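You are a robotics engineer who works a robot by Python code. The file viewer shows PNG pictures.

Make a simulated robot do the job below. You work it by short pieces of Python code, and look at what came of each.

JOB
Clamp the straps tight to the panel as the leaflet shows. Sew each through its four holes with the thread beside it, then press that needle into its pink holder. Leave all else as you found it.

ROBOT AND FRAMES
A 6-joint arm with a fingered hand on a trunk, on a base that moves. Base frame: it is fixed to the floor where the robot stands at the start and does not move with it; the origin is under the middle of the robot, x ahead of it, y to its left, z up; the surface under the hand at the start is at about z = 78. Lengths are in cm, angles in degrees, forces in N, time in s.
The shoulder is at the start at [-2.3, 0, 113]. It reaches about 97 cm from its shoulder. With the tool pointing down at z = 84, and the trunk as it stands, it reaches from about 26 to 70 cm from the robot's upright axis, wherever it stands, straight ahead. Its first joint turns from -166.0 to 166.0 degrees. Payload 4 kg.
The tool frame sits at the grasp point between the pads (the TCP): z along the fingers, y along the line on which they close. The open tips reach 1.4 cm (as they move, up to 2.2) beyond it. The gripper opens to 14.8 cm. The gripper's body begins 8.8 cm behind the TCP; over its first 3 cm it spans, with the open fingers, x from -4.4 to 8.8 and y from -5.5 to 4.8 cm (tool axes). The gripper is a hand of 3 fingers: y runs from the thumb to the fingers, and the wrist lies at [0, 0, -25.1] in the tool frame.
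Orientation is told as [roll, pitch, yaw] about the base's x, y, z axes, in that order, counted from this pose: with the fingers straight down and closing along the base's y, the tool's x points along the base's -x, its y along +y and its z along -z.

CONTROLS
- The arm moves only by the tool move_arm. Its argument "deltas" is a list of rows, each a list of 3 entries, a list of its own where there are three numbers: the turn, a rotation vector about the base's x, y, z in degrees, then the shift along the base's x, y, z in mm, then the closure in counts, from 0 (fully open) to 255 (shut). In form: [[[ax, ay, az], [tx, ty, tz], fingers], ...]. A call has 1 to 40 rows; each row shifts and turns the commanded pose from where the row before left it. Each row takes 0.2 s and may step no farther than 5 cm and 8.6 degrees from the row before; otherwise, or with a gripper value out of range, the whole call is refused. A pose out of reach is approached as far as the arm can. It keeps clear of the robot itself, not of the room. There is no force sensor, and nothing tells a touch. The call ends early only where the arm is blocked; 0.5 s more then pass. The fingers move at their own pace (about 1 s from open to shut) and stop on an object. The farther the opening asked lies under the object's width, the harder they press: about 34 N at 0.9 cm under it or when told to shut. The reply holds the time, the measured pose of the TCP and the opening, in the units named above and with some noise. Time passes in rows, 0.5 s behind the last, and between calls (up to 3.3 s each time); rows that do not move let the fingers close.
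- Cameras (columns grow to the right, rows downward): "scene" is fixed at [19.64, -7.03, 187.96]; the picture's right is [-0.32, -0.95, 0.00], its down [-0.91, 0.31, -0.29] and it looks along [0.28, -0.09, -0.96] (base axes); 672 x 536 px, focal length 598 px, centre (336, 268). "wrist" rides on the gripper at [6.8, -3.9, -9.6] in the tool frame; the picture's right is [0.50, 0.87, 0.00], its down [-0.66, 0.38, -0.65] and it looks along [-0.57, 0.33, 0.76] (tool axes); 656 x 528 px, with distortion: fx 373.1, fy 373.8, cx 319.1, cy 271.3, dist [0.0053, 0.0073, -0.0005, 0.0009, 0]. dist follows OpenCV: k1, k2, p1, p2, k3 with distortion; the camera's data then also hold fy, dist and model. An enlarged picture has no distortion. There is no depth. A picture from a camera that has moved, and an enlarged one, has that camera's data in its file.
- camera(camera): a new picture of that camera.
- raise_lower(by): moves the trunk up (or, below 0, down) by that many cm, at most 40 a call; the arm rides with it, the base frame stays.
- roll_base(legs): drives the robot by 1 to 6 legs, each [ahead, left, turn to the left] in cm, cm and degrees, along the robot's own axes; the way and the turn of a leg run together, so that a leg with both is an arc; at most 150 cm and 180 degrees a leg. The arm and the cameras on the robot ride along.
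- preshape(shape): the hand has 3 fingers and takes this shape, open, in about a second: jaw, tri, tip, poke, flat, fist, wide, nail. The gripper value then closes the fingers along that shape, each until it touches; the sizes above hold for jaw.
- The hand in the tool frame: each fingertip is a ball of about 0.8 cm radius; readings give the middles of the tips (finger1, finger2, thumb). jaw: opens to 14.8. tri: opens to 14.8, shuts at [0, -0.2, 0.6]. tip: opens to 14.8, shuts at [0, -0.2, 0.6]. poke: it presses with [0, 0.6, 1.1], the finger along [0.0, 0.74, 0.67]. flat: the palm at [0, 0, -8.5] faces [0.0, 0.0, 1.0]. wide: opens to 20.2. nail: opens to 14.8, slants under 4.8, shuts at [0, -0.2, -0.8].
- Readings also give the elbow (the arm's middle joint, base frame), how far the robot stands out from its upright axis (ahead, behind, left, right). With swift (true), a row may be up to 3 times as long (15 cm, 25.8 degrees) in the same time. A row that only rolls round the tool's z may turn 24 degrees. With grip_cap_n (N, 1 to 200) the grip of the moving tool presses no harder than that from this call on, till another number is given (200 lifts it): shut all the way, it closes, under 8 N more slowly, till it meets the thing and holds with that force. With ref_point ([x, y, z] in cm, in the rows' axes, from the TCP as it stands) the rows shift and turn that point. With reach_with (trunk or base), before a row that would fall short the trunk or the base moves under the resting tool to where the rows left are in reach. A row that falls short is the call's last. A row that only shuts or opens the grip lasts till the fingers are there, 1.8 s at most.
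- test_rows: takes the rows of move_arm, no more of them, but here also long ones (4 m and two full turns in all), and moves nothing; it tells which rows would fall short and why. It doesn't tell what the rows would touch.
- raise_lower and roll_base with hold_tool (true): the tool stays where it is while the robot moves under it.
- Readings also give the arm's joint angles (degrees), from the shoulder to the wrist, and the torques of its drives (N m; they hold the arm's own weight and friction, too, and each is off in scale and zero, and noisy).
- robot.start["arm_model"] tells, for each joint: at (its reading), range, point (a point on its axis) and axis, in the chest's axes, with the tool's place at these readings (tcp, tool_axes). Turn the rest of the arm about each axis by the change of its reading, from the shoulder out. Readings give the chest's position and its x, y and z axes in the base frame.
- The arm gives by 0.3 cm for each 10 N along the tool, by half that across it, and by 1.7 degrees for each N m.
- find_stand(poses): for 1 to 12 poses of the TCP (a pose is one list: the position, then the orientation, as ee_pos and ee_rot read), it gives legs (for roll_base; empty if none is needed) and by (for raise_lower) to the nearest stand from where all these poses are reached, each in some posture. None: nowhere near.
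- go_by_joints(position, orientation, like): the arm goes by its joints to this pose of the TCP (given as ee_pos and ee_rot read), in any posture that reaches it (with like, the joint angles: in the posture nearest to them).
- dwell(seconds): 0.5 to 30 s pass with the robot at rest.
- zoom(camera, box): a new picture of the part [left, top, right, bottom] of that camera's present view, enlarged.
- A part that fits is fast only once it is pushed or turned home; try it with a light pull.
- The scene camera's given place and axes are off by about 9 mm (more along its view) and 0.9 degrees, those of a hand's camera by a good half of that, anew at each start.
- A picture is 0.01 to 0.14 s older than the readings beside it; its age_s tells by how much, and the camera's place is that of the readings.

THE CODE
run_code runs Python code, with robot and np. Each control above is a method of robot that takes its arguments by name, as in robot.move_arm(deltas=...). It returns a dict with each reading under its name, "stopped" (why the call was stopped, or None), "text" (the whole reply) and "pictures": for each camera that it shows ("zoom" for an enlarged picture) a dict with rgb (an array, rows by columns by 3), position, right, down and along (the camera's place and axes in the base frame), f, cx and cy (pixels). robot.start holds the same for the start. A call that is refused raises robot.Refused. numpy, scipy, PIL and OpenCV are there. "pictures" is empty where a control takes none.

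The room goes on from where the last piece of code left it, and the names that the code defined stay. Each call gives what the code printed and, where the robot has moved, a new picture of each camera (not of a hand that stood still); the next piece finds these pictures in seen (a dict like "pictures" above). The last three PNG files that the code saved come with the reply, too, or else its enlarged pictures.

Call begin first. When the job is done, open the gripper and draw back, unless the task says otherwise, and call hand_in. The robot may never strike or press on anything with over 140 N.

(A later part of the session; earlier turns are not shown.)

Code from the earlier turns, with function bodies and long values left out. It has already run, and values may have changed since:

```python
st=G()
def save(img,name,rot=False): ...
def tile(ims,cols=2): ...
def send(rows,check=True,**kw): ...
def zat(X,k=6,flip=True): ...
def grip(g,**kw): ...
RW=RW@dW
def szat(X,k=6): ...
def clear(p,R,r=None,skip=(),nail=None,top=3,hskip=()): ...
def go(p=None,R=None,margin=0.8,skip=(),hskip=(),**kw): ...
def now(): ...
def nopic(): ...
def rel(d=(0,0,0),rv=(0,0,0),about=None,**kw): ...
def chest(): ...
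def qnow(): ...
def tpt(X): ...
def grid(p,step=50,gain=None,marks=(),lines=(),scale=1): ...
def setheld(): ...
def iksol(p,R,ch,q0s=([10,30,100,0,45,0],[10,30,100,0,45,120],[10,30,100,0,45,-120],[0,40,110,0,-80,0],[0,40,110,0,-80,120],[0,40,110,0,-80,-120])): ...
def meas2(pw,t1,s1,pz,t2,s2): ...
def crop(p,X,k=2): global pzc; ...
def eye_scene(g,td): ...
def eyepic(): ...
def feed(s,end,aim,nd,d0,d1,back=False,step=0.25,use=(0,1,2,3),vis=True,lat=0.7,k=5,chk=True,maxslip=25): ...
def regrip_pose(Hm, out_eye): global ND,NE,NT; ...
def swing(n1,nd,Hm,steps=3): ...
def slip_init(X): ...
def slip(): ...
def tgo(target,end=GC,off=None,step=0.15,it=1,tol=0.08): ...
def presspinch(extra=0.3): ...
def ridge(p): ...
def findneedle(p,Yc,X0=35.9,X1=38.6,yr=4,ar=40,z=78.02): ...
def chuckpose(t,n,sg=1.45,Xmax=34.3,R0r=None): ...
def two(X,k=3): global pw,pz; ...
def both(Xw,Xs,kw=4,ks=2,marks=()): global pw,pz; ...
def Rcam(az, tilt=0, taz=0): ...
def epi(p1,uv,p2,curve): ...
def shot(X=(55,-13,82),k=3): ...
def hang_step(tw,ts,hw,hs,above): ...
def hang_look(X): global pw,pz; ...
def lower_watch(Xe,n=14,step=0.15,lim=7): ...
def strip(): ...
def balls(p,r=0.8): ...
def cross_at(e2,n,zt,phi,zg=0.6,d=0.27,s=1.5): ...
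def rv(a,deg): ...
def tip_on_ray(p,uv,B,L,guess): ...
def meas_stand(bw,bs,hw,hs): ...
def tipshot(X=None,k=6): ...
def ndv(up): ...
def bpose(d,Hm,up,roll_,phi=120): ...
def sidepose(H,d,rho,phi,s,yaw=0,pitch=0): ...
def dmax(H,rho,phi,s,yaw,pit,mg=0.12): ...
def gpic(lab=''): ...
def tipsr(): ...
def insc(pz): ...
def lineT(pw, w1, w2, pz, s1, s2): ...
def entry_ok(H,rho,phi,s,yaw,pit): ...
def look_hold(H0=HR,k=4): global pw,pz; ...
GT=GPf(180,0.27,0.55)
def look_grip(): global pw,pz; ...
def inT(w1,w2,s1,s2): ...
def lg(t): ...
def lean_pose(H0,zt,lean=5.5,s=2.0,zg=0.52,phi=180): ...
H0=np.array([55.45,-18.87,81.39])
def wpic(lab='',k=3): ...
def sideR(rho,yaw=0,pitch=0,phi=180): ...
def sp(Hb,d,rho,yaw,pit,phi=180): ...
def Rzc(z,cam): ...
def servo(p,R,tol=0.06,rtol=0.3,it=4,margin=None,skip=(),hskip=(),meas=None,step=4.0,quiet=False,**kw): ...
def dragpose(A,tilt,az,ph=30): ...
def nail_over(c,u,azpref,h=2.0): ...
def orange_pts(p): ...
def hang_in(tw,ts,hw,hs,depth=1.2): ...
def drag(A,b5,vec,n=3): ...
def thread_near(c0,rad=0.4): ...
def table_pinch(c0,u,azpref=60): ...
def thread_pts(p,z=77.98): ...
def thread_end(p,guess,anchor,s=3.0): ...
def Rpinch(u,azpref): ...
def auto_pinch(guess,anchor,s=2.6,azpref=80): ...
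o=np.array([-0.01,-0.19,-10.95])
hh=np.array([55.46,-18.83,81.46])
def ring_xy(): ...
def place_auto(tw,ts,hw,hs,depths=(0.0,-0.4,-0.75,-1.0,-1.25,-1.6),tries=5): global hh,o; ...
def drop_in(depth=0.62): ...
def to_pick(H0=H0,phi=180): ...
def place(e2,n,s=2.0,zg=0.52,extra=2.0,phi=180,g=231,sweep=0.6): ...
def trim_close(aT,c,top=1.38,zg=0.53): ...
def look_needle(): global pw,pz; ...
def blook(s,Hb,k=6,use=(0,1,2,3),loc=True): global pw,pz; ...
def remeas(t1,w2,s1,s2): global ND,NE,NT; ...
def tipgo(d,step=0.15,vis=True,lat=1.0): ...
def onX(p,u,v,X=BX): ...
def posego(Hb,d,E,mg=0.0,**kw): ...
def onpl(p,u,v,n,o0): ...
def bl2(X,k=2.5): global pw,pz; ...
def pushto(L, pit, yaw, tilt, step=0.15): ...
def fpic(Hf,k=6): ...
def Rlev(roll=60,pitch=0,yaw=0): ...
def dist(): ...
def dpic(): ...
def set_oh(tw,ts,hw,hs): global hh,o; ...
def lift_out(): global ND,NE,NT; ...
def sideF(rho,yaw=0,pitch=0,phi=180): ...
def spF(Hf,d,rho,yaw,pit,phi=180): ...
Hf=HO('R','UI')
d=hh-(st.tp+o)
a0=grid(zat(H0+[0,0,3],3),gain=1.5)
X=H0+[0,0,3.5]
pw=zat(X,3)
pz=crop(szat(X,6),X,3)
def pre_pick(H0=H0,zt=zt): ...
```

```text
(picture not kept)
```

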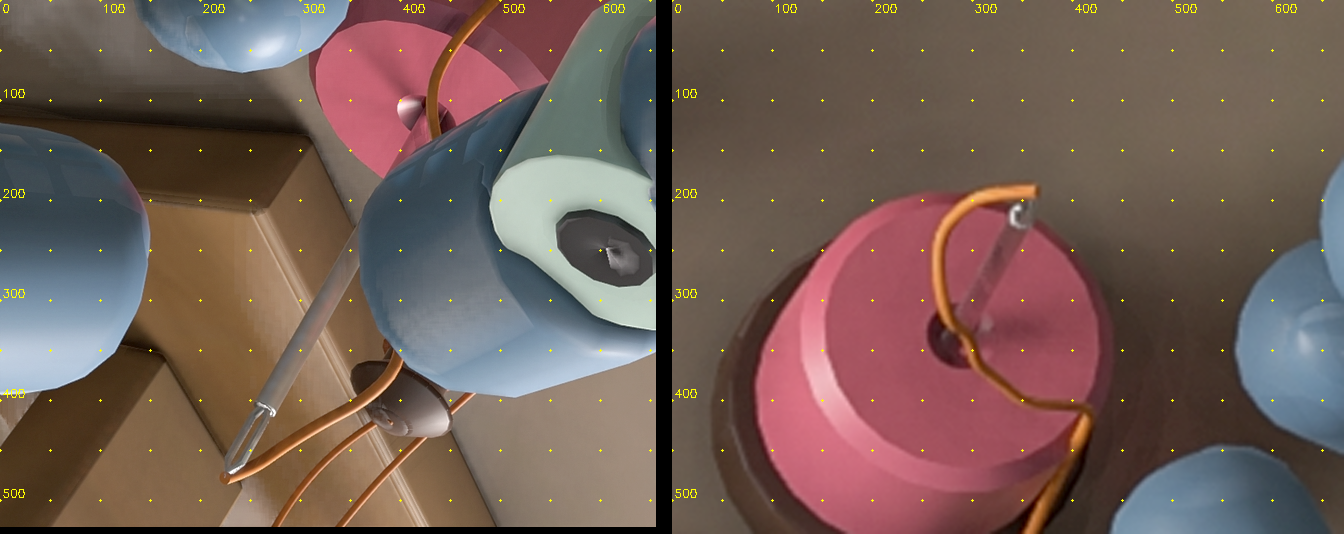

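```python
e2,m=meas2(pw,(265,409),(420,130),pz,(348,214),(287,335)); n=-m
p_,R_=place(e2,n,zg=0.6,sweep=0.8); look_grip()
```

```text
end [ 55.454 -18.554  85.438] [0.045, 0.045] dir [0.001 0.071 0.997] | tool [ 0.48 -0.45  3.95] [ 0.999 -0.031  0.028]
servo 2 at [ 54.39 -21.25  84.84] err [-0.01  0.03  0.14] [ 0.04 -0.23  0.05] w 2.28
servo 2 at [ 55.51 -19.29  84.73] err [-0.1  -0.01  0.03] [-0.1   0.26 -0.03] w 1.52
[-0.11  0.03 -0.05] ([1.54, 1.47, 1.43], [0.63, 0.52, 0.62])
[-0.11  0.03 -0.05] ([1.54, 1.47, 1.43], [0.63, 0.52, 0.62])
[-0.11  0.03 -0.05] ([1.54, 1.47, 1.43], [0.63, 0.52, 0.62])
([1.54, 1.47, 1.43], [0.63, 0.52, 0.62])
at 7269 s; pictures: scene, wrist, z.png, a.png
```

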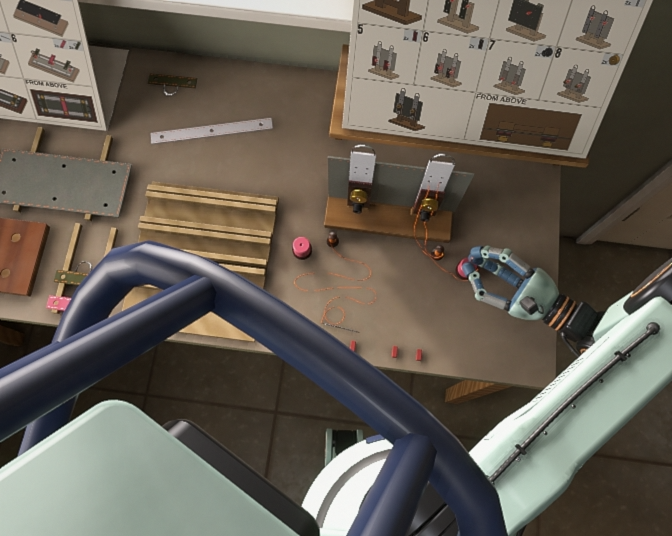

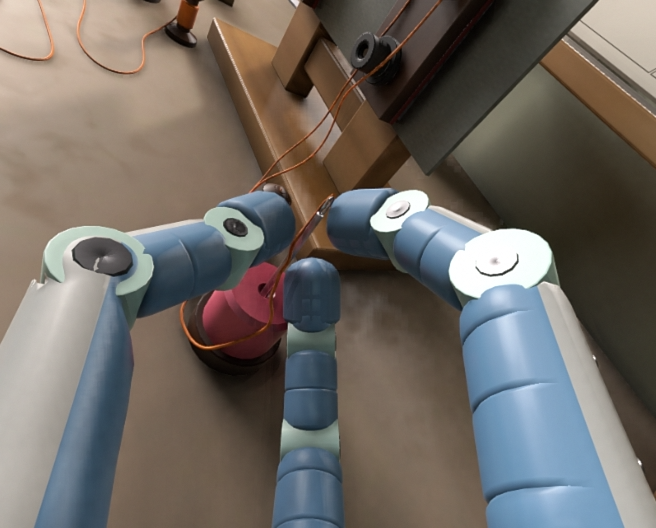

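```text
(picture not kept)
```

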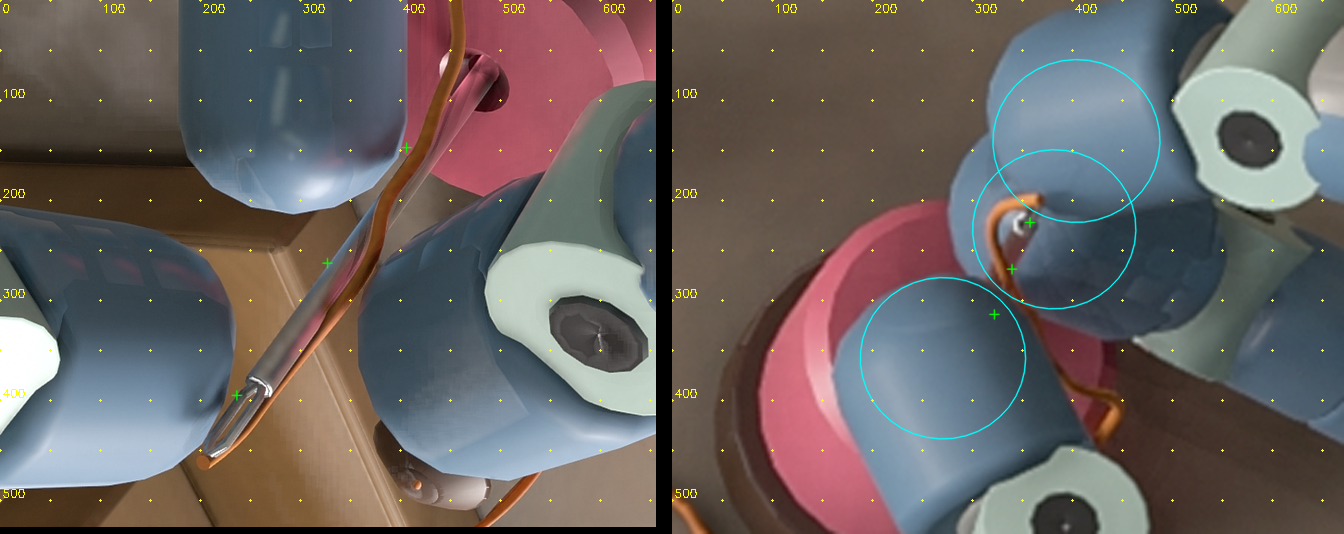

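```python
aT,uT,c=inT((260,387),(490,68),(350,222),(333,290))
z=st.tR[:,2].copy(); y=st.tR[:,1].copy(); P0=st.tp.copy(); dy=c[1]+1.47-0.9
rel(-z*2.4+[0,0,0.2],step=0.4); rel(y*dy,step=0.2); robot.dwell(seconds=1); now(); a0=grid(zat(H0+[0,0,3],4),gain=1.4)
rel(z*2.6,step=0.15); rel(-z*0.2+[0,0,-0.2],step=0.1); now(); print(dy,(st.tR.T@(st.tp-P0)).round(2)); look_grip(); save(a0,'b.png')
```

```text
pt [ 1.27 -0.31  0.63] [0.059, 0.059] dir [-0.997 -0.048 -0.059] at x=0 [ 0.   -0.37  0.55]
0.2007913946551817 [ 0.15  0.43 -0.06]
([1.54, 1.47, 1.43], [0.63, 0.52, 0.62])
at 7283 s; pictures: scene, wrist, z.png, a.png, b.png
```

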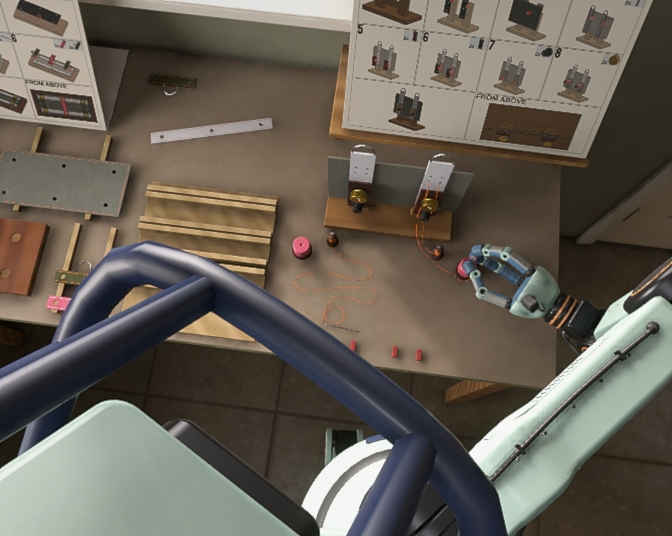

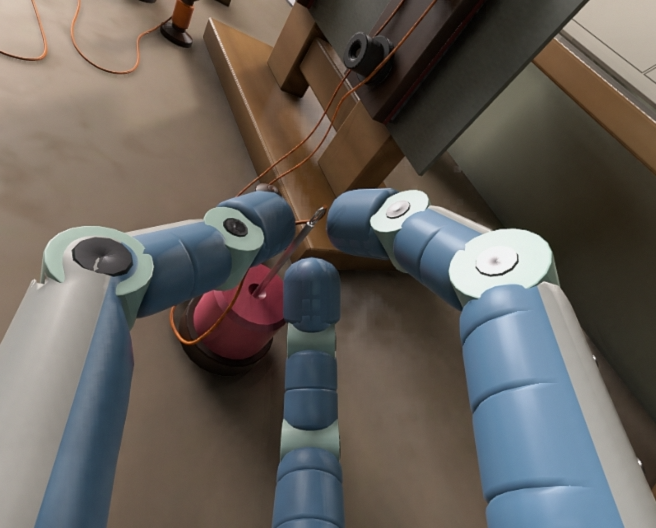

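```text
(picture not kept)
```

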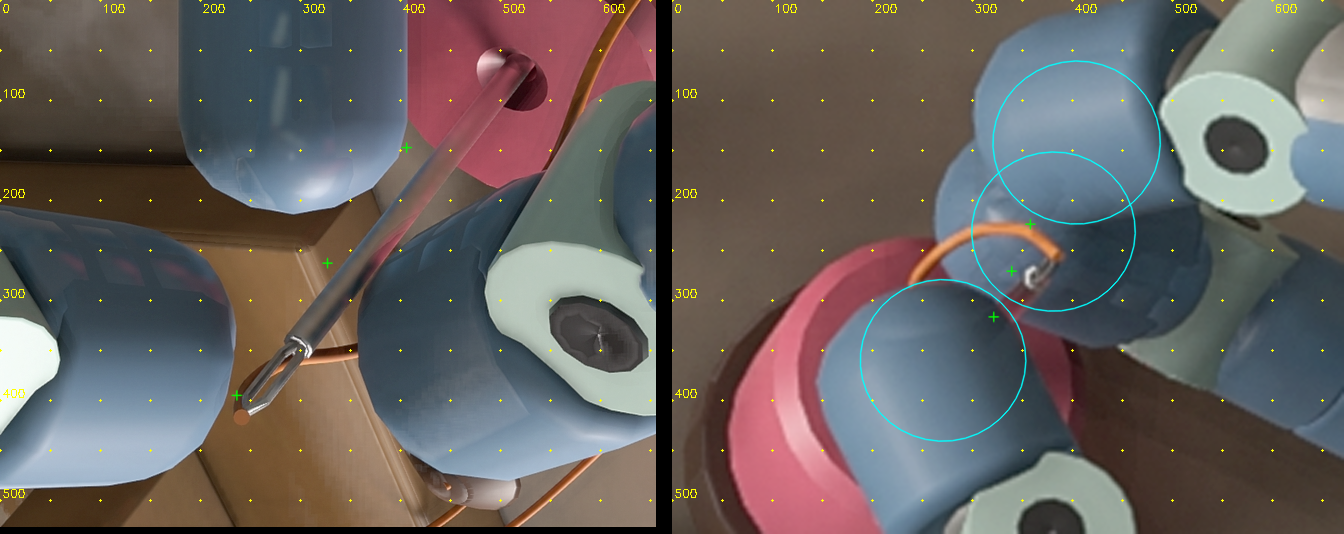

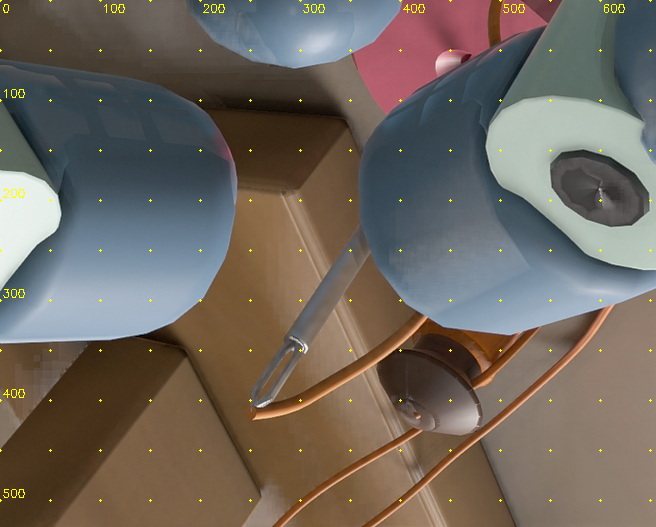

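```python
aT,uT,c=inT((300,347),(523,68),(360,276),(333,318))
def trim2(aT,c,top=1.38,zg=0.55,y=-0.36):
    d=c-np.array([0,y,zg]); d[0]=aT[0]-top; print('shift',d.round(2)); T0_=pw['tp'].copy(); R_=pw['tR']
    for i in range(5):
        e=T0_+R_@d-st.tp; eT=R_.T@e
        if abs(eT[2])<0.03 and abs(eT[1])<0.08 and abs(eT[0])<0.12: break
        rel(e*(1 if i==0 else 0.55),step=0.1); now()
    print('left',(R_.T@(T0_+R_@d-st.tp)).round(2)); look_grip()
trim2(aT,c)
```

```text
pt [ 0.99 -0.56  0.28] [0.002, 0.002] dir [-0.997 -0.056  0.062] at x=0 [ 0.   -0.61  0.34]
shift [-0.39 -0.25 -0.21]
left [-0.04  0.06  0.01]
([1.54, 1.47, 1.43], [0.63, 0.52, 0.62])
at 7291 s; pictures: scene, wrist, z.png, a.png
```

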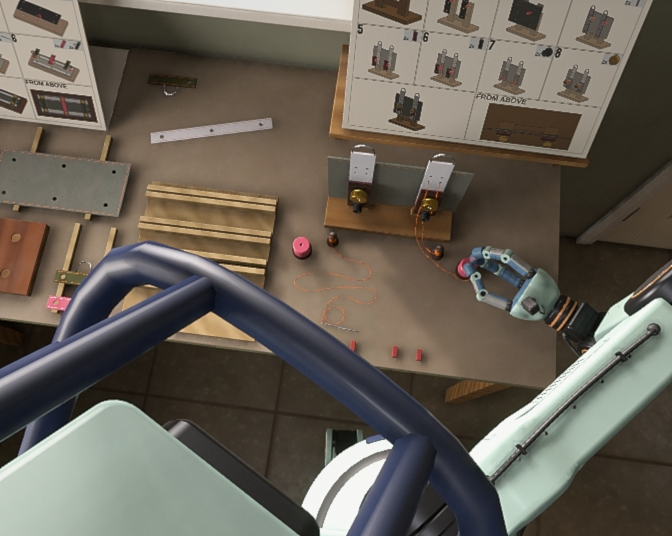

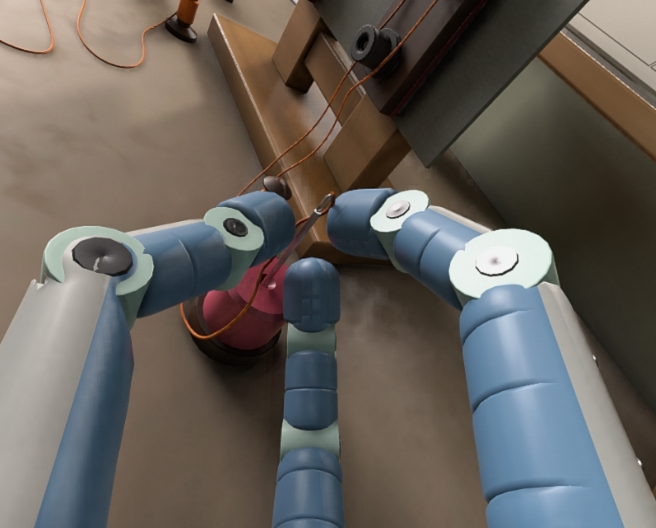

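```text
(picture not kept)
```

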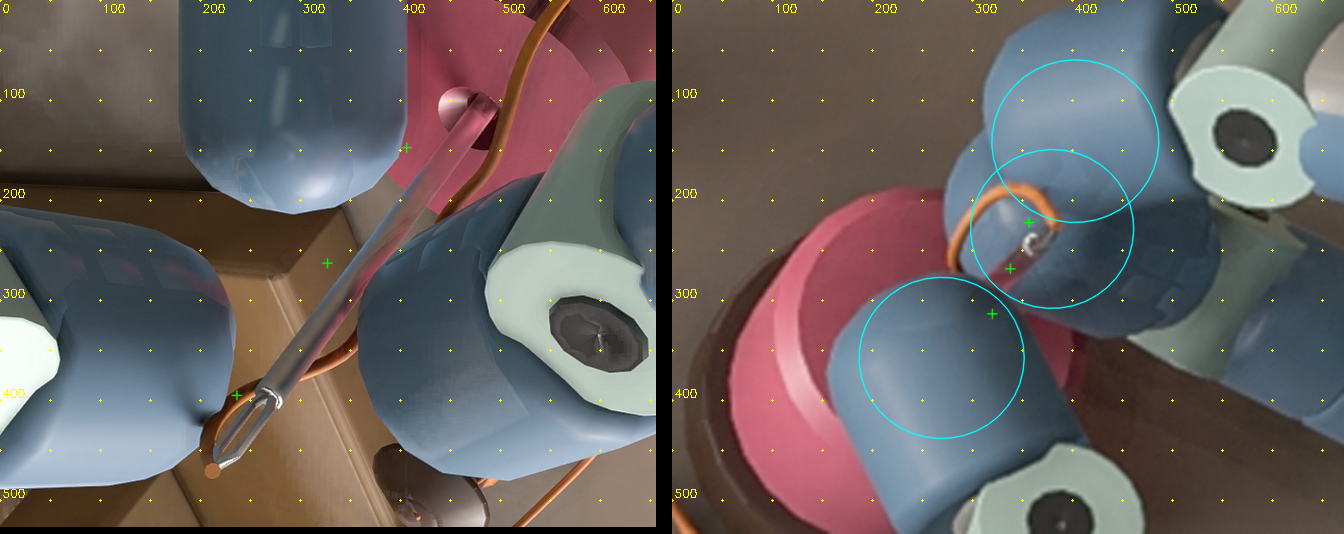

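```python
aT,uT,c=inT((270,398),(487,105),(361,243),(322,282))
def close_chk():
    T=st.tp.copy(); grip(246,grip_cap_n=1.2)
    for i in range(3): now(); print((st.tR.T@(st.tp-T)).round(2),tipsr())
    look_grip()
if abs(c[2]-0.56)>0.035: trim2(aT,c,top=aT[0],zg=0.56,y=c[1]*0.5-0.17)
close_chk()
```

```text
pt [ 1.44 -0.49  0.41] [0.06, 0.06] dir [-0.991 -0.002  0.133] at x=0 [ 0.   -0.49  0.6 ]
shift [ 0.   -0.08  0.04]
left [ 0.18 -0.06 -0.02]
([1.54, 1.54, 1.43], [0.63, 0.57, 0.62])
[-0. -0. -0.] ([1.18, 1.13, 1.22], [0.59, 0.61, 0.65])
[ 0. -0.  0.] ([1.06, 1.02, 1.22], [0.44, 0.47, 0.65])
[ 0. -0.  0.] ([1.06, 1.02, 1.22], [0.44, 0.47, 0.65])
([1.06, 1.02, 1.22], [0.44, 0.47, 0.65])
at 7304 s; pictures: scene, wrist, z.png, a.png
```

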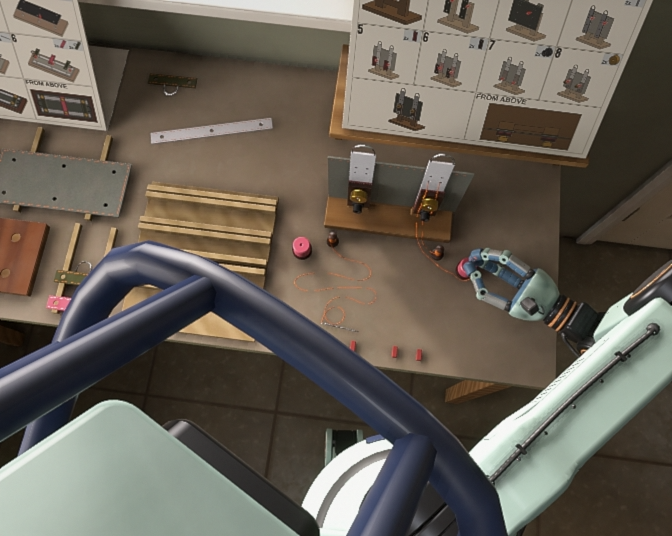

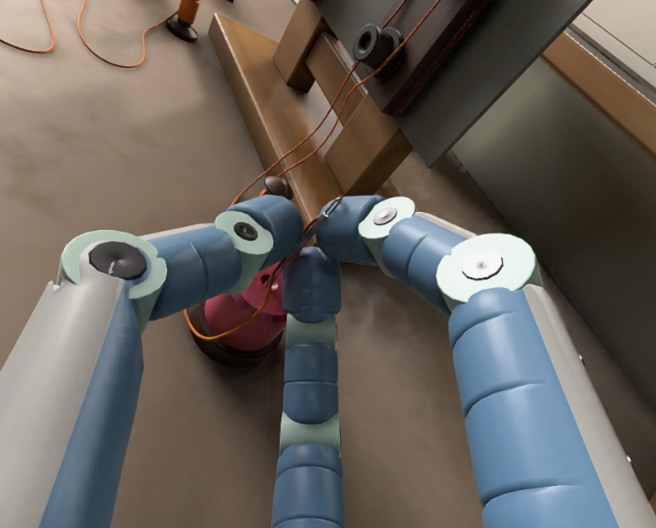

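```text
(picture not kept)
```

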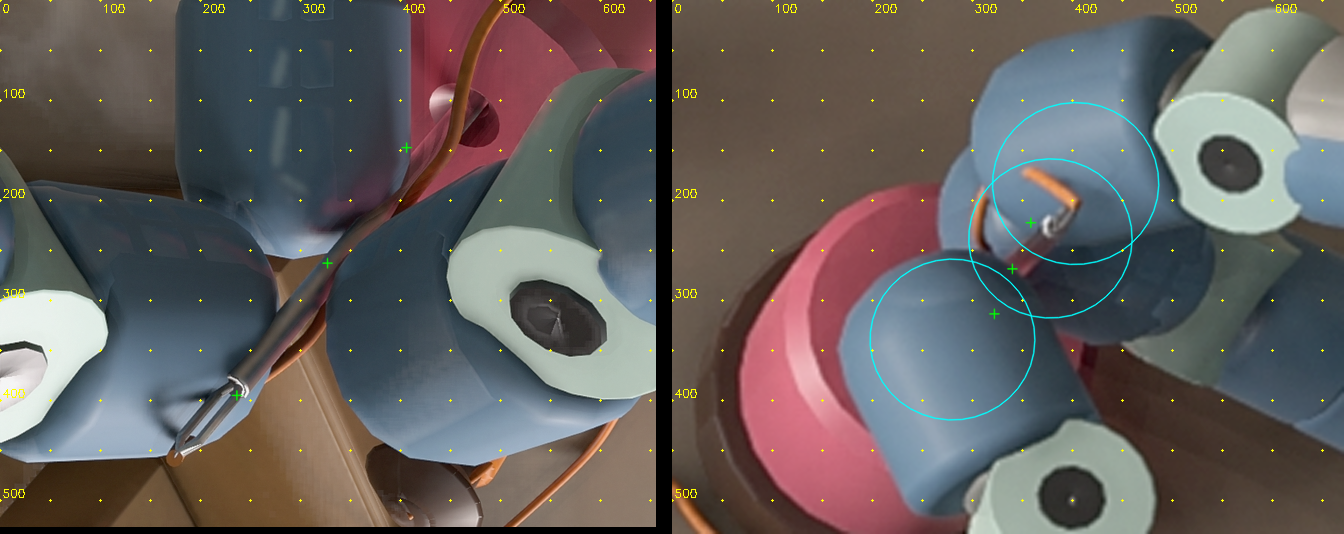

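```python
grip(231,grip_cap_n=5); now(); z=st.tR[:,2].copy(); P0=st.tp.copy()
rel(-z*2.4+[0,0,0.3],step=0.4); robot.dwell(seconds=1); now(); look_hold(H0); print(st.tR.round(3))
```

```text
[[ 0.015  0.882  0.471]
 [ 0.1   -0.47   0.877]
 [ 0.995  0.034 -0.095]]
at 7313 s; pictures: scene, wrist, z.png, a.png
```

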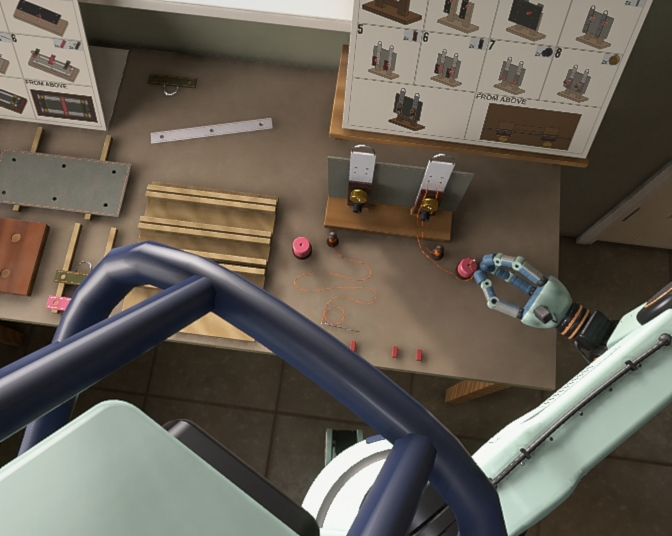

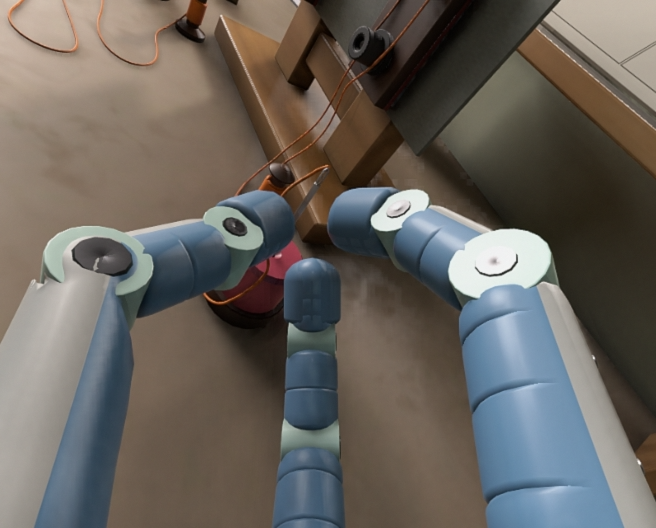

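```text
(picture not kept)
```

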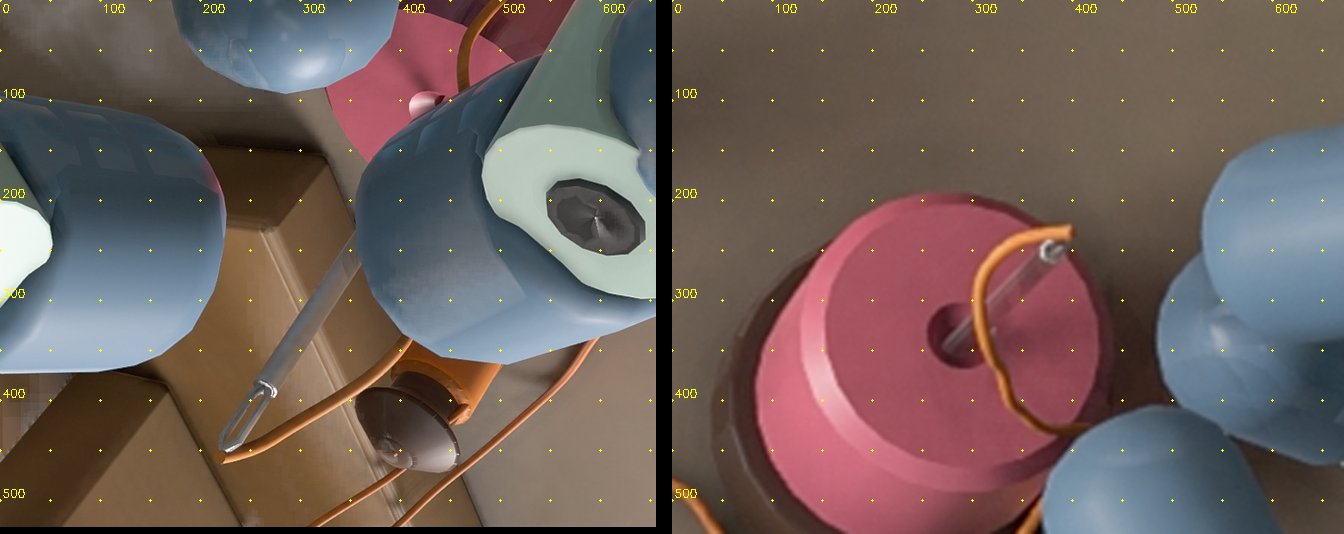

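```python
e2,m=meas2(pw,(265,388),(358,243),pz,(379,251),(275,347)); n=-m
def place2(e2,n,s=2.0,zg=0.52,extra=2.0,yg=-0.62,zt=zt):
    n2=n-zt*np.radians(extra); n2/=np.linalg.norm(n2); G,R_,g_=cross_at(e2,n,zt,180,zg=zg,s=s); R_=cross_at(e2,n2,zt,180)[1]; g_=np.array([0,yg,zg]); p_=G-R_@g_; z=R_[:,2]
    servo(p_+[0,0,0.2]-z*2.2,R_,step=0.6,it=3,tol=0.07)
    if st.g!=231: grip(231)
    rel(z*2.2,step=0.15); now(); e=p_-st.tp; rel(e*[0.6,0.6,1],step=0.1)
    for i in range(2): now(); print((st.tR.T@(st.tp-p_)).round(2),tipsr())
    return p_,R_
p_,R_=place2(e2,n,extra=2.5); look_grip()
```

```text
end [ 55.146 -18.898  85.402] [0.024, 0.024] dir [-0.078 -0.011  0.997] | tool [ 1.17 -0.4   2.67] [ 0.99  -0.03  -0.141]
servo 2 at [ 54.54 -21.57  84.49] err [-0.03 -0.01 -0.05] [ 0.21 -0.13 -0.02] w 1.39
[-0.05  0.03 -0.02] ([1.56, 1.58, 1.55], [0.65, 0.54, 0.64])
[-0.05  0.02 -0.02] ([1.56, 1.58, 1.55], [0.65, 0.54, 0.64])
([1.56, 1.58, 1.55], [0.65, 0.54, 0.64])
at 7327 s; pictures: scene, wrist, z.png, a.png
```

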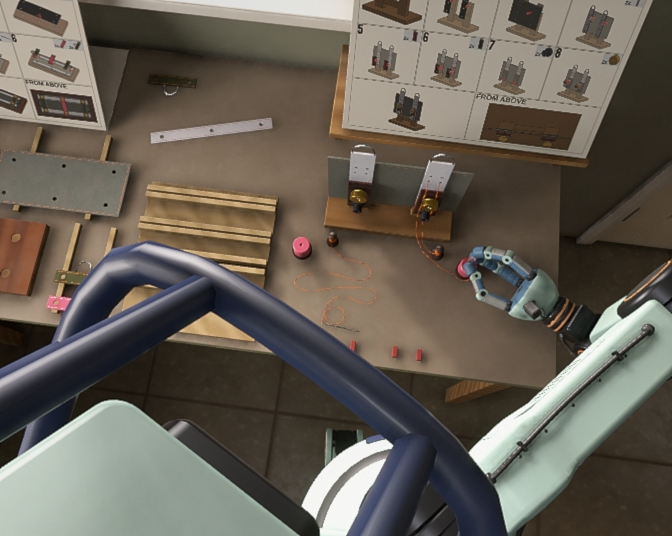

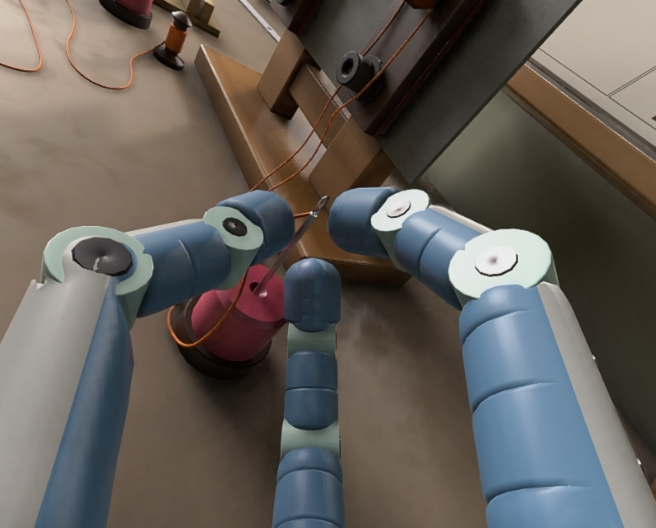

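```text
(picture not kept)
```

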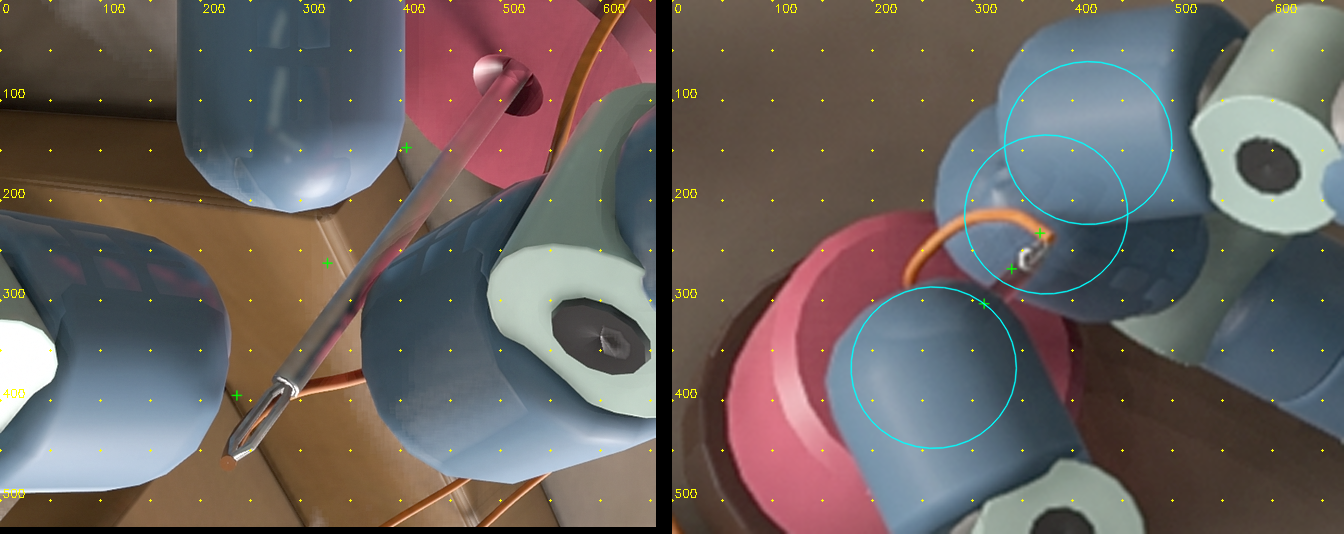

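```python
aT,uT,c=inT((285,386),(520,70),(356,258),(325,298))
def close_side(c,zg=0.55,yf=-0.33):
    R_=pw['tR']; T0_=pw['tp'].copy(); dz=c[2]-zg
    for i in range(4):
        e=dz-R_[:,2]@(st.tp-T0_)
        if abs(e)<0.03: break
        rel(R_[:,2]*e*(1 if i==0 else 0.6),step=0.06); now()
    print('moved',(R_.T@(st.tp-T0_)).round(2),'wanted z',round(dz,2)); dy=c[1]-yf-R_[:,1]@(st.tp-T0_)
    send([[[0,0,0],list(RW@R_[:,1]*dy),246] for k in range(10)],grip_cap_n=1.2)
    for i in range(3): now(); print((R_.T@(st.tp-T0_)).round(2),tipsr())
    look_grip()
close_side(c)
```

```text
pt [ 1.23 -0.52  0.5 ] [0.042, 0.042] dir [-0.999 -0.05  -0.001] at x=0 [ 0.   -0.59  0.5 ]
moved [ 0.04  0.03 -0.11] wanted z -0.05
[ 0.1  -0.25 -0.05] ([1.18, 1.2, 1.11], [0.5, 0.58, 0.52])
[ 0.1  -0.25 -0.04] ([1.18, 1.2, 1.11], [0.5, 0.58, 0.52])
[ 0.1  -0.25 -0.04] ([1.18, 1.2, 1.11], [0.5, 0.58, 0.52])
([1.18, 1.2, 1.11], [0.5, 0.58, 0.52])
at 7339 s; pictures: scene, wrist, z.png, a.png
```

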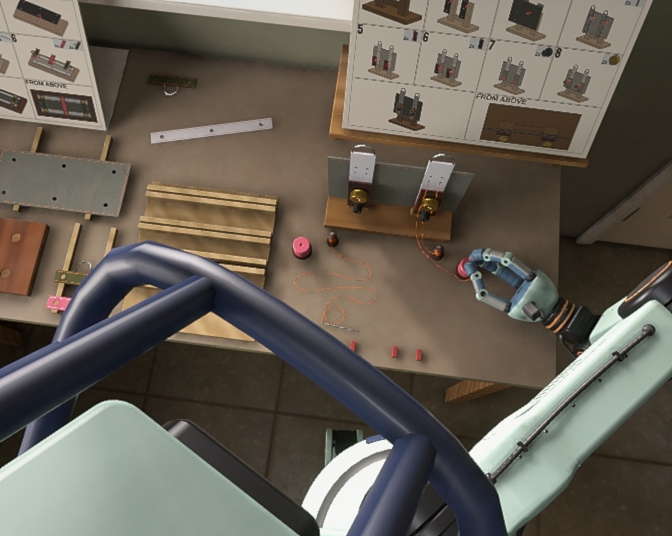

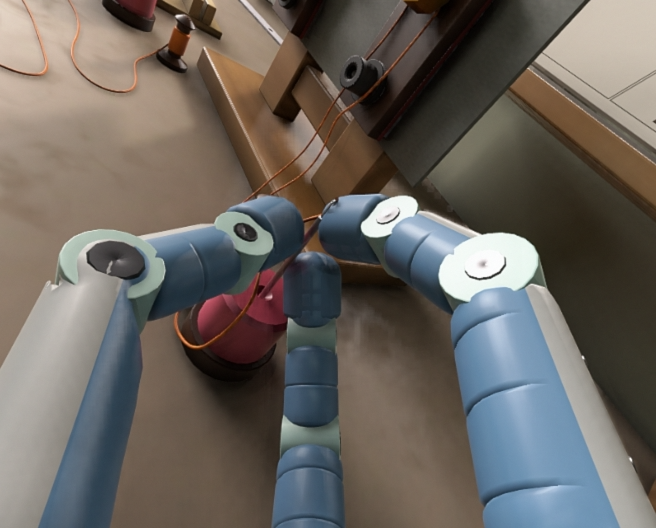

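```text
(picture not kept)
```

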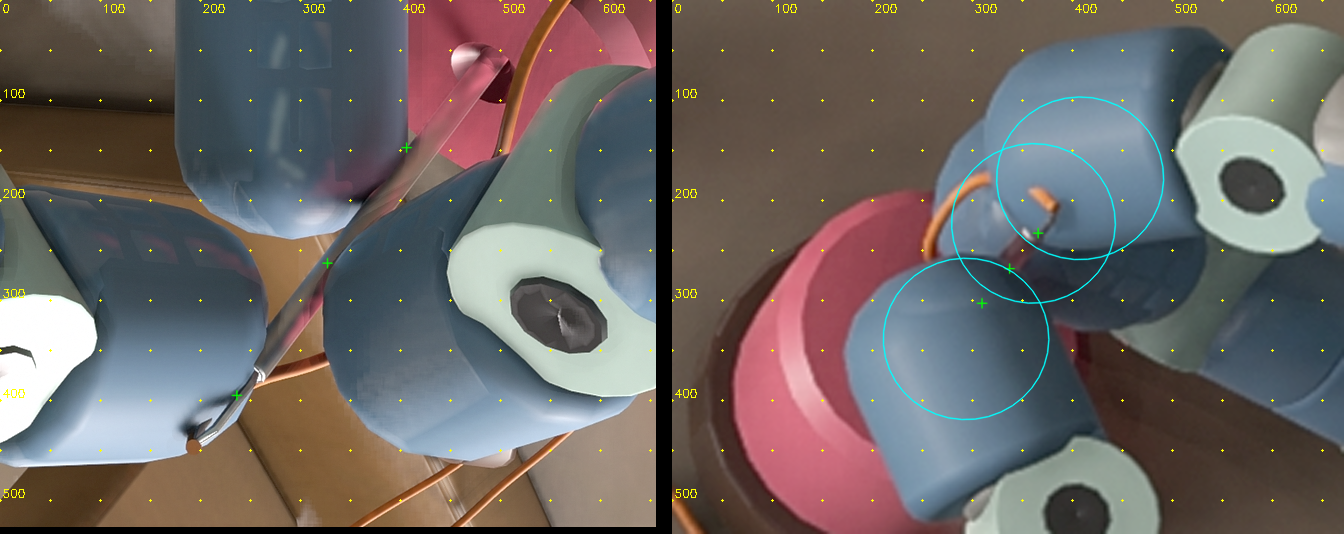

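```python
def gp(): now(); print(tipsr()); return grid(zat(tpt(GT),4),gain=1.4)[:,110:550]
u=st.tR[:,0].copy(); rel(u*0.4,step=0.1); ims=[gp()]; grip(246,grip_cap_n=2.5); robot.dwell(seconds=1); ims.append(gp()); rel(u*1.0,step=0.15); ims.append(gp()); nopic(); save(tile(ims,3),'a.png')
```

```text
([1.18, 1.2, 1.11], [0.5, 0.58, 0.52])
([0.94, 0.96, 1.14], [0.56, 0.54, 0.63])
([1.03, 0.96, 1.14], [0.41, 0.54, 0.63])
at 7349 s; pictures: scene, wrist, z.png, a.png
```

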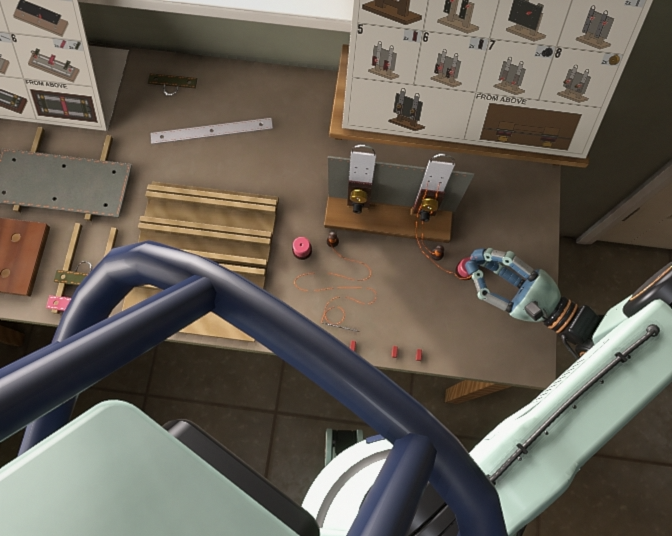

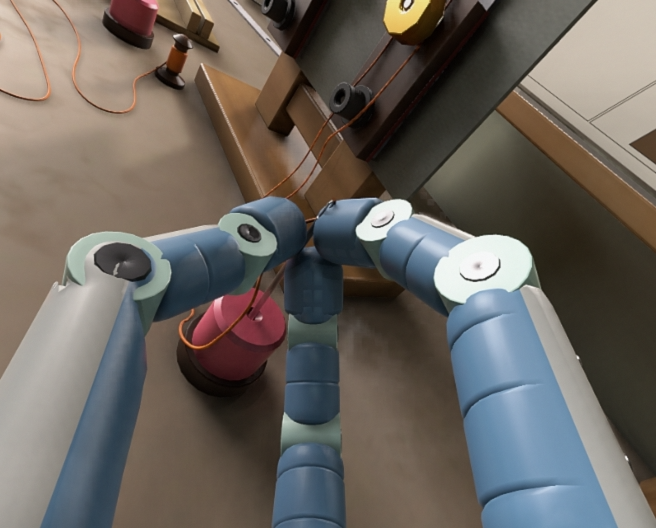

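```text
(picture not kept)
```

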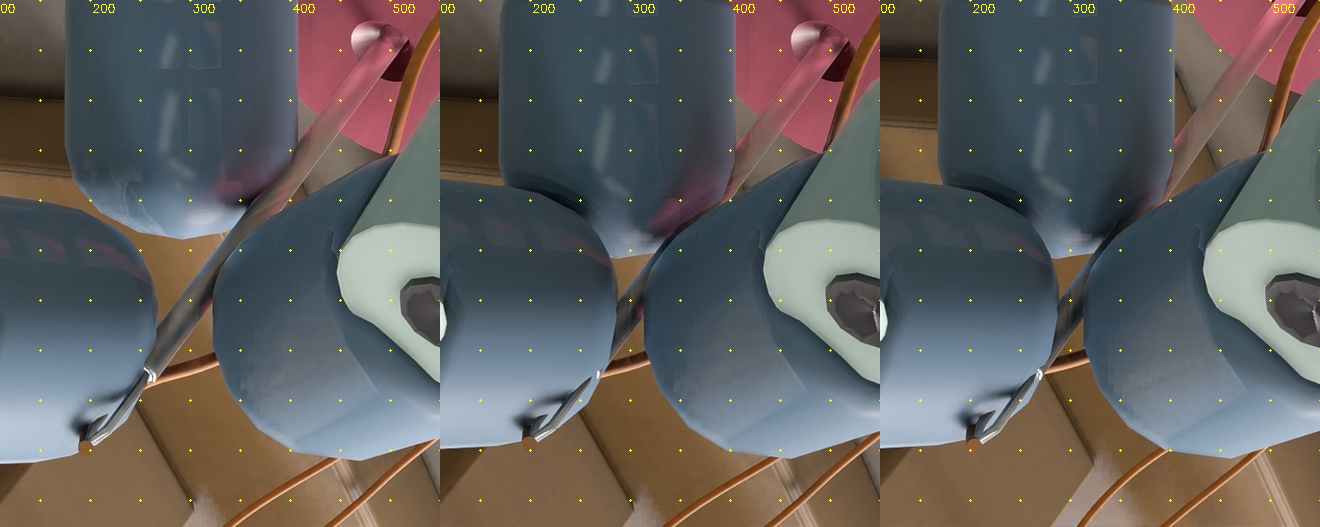

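```python
rel(u*1.2,step=0.2); rel([0,0,4],step=0.6); now(); print(tipsr())
ND=np.array([-1,0,0.]); NT=np.array([-5.15,-0.3,0.6]); NE=NT-ND*7.1; setheld()
for rho in (0,25,45,65,85):
    for pit in (0,10):
        p_,R_=spF(Hf,1.75,rho,0,pit); s_=[np.round(s[0]) for s in iksol(p_,R_,chest()) if s[0][4]>0]; print(rho,pit,clear(p_,R_,r=0.95,top=1,hskip=('held',)),s_[:1])
print(qnow().round(0)); look_needle()
```

```text
([1.03, 0.96, 1.14], [0.41, 0.54, 0.63])
0 0 [(0.17, 'SR', 'f21')] [array([ -1.,  21., 109.,  -0.,  44., -86.])]
0 10 [(0.52, 'SR', 'f21')] [array([ -2.,  17., 118.,  -2.,  29., -85.])]
25 0 [(-0.96, 'SR', 'f20')] [array([  12.,   25.,  109.,   34.,   51., -124.])]
25 10 [(-0.23, 'SR', 'f21')] [array([  13.,   21.,  117.,   45.,   41., -139.])]
45 0 [(-0.96, 'SR', 'f20')] [array([  20.,   32.,  106.,   50.,   66., -142.])]
45 10 [(-0.27, 'SR', 'f21')] [array([  22.,   30.,  112.,   58.,   60., -157.])]
65 0 [(-0.74, 'SR', 'f21')] [array([  26.,   43.,  101.,   59.,   82., -152.])]
65 10 [(-0.36, 'SR', 'f21')] [array([  26.,   42.,  105.,   63.,   79., -165.])]
85 0 [(-0.21, 'SR', 'f21')] [array([  28.,   54.,   95.,   66.,   98., -158.])]
85 10 [(0.11, 'SR', 'f21')] [array([  28.,   55.,   96.,   66.,   98., -169.])]
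[ 46.  66. 105.  75.  95. -90.]
at 7358 s; pictures: scene, wrist, z.png, a.png
```

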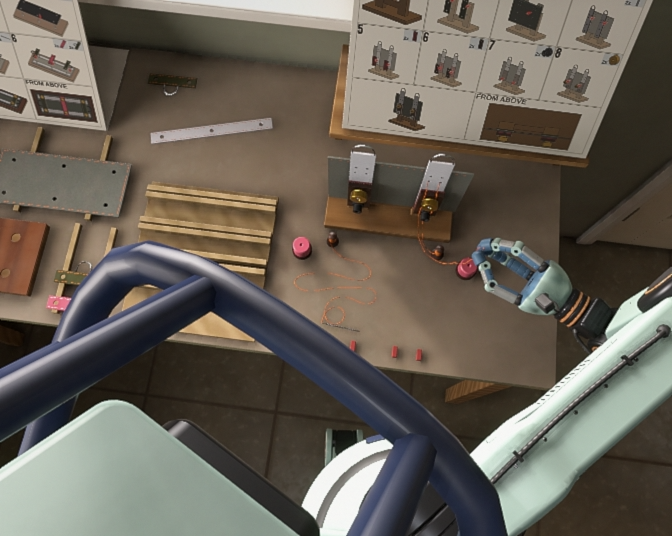

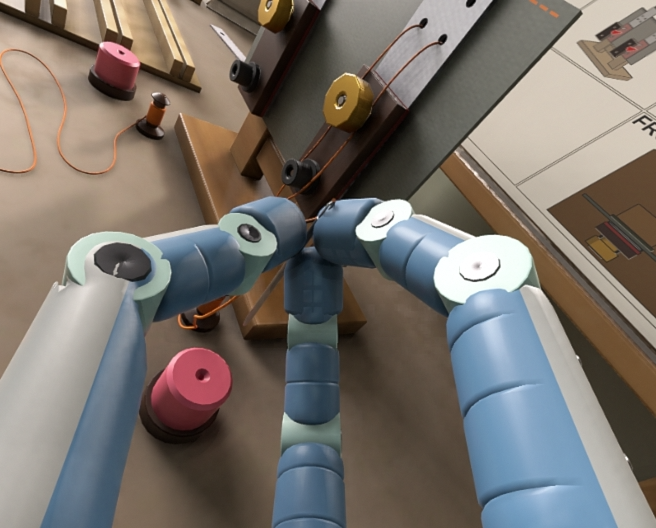

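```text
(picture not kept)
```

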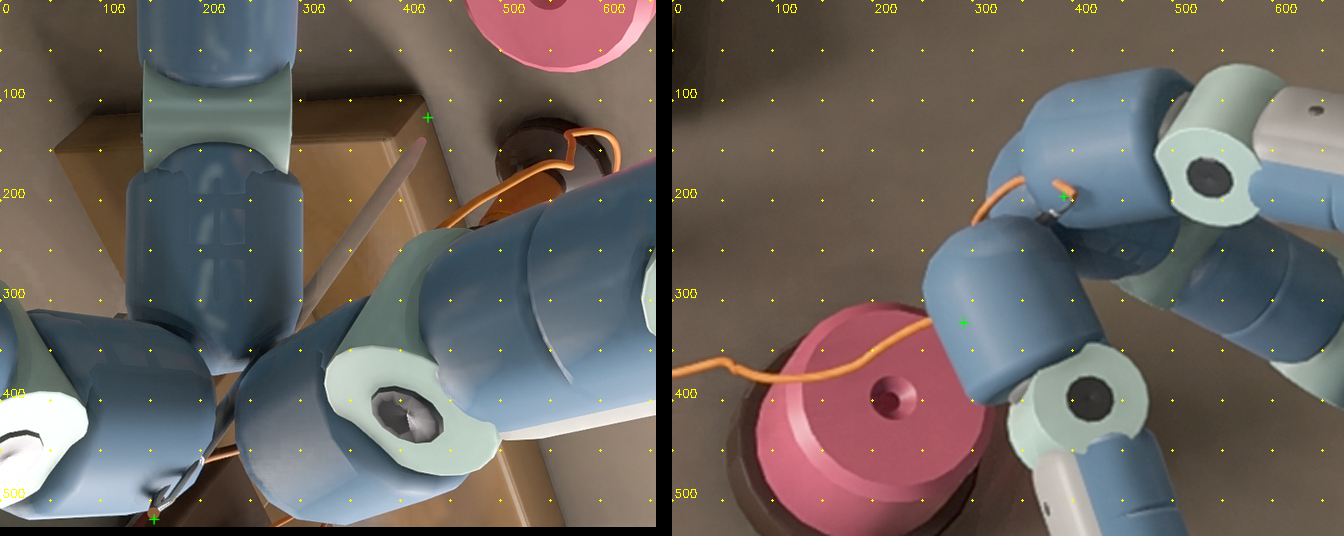

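```python
go([53,-19,97],step=1,quiet=True); go([52,-16,101],sideF(62,-12,0)[0],step=1,astep=3.5,quiet=True); now(); print(tipsr(),qnow().round(0)); look_needle()
```

```text
([0.97, 0.93, 1.14], [0.52, 0.56, 0.63]) [  40.   34.  118.   58.   77. -159.]
at 7370 s; pictures: scene, wrist, z.png, a.png
```

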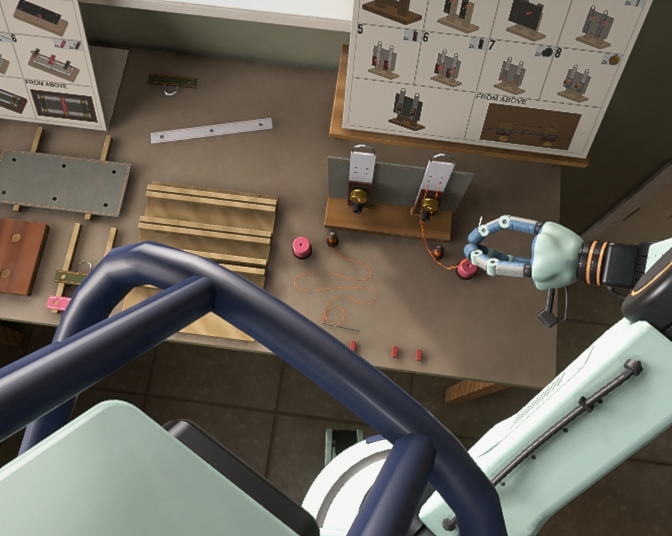

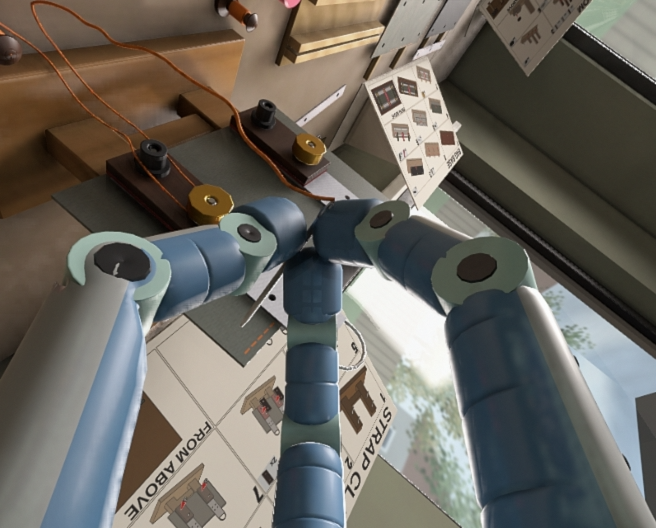

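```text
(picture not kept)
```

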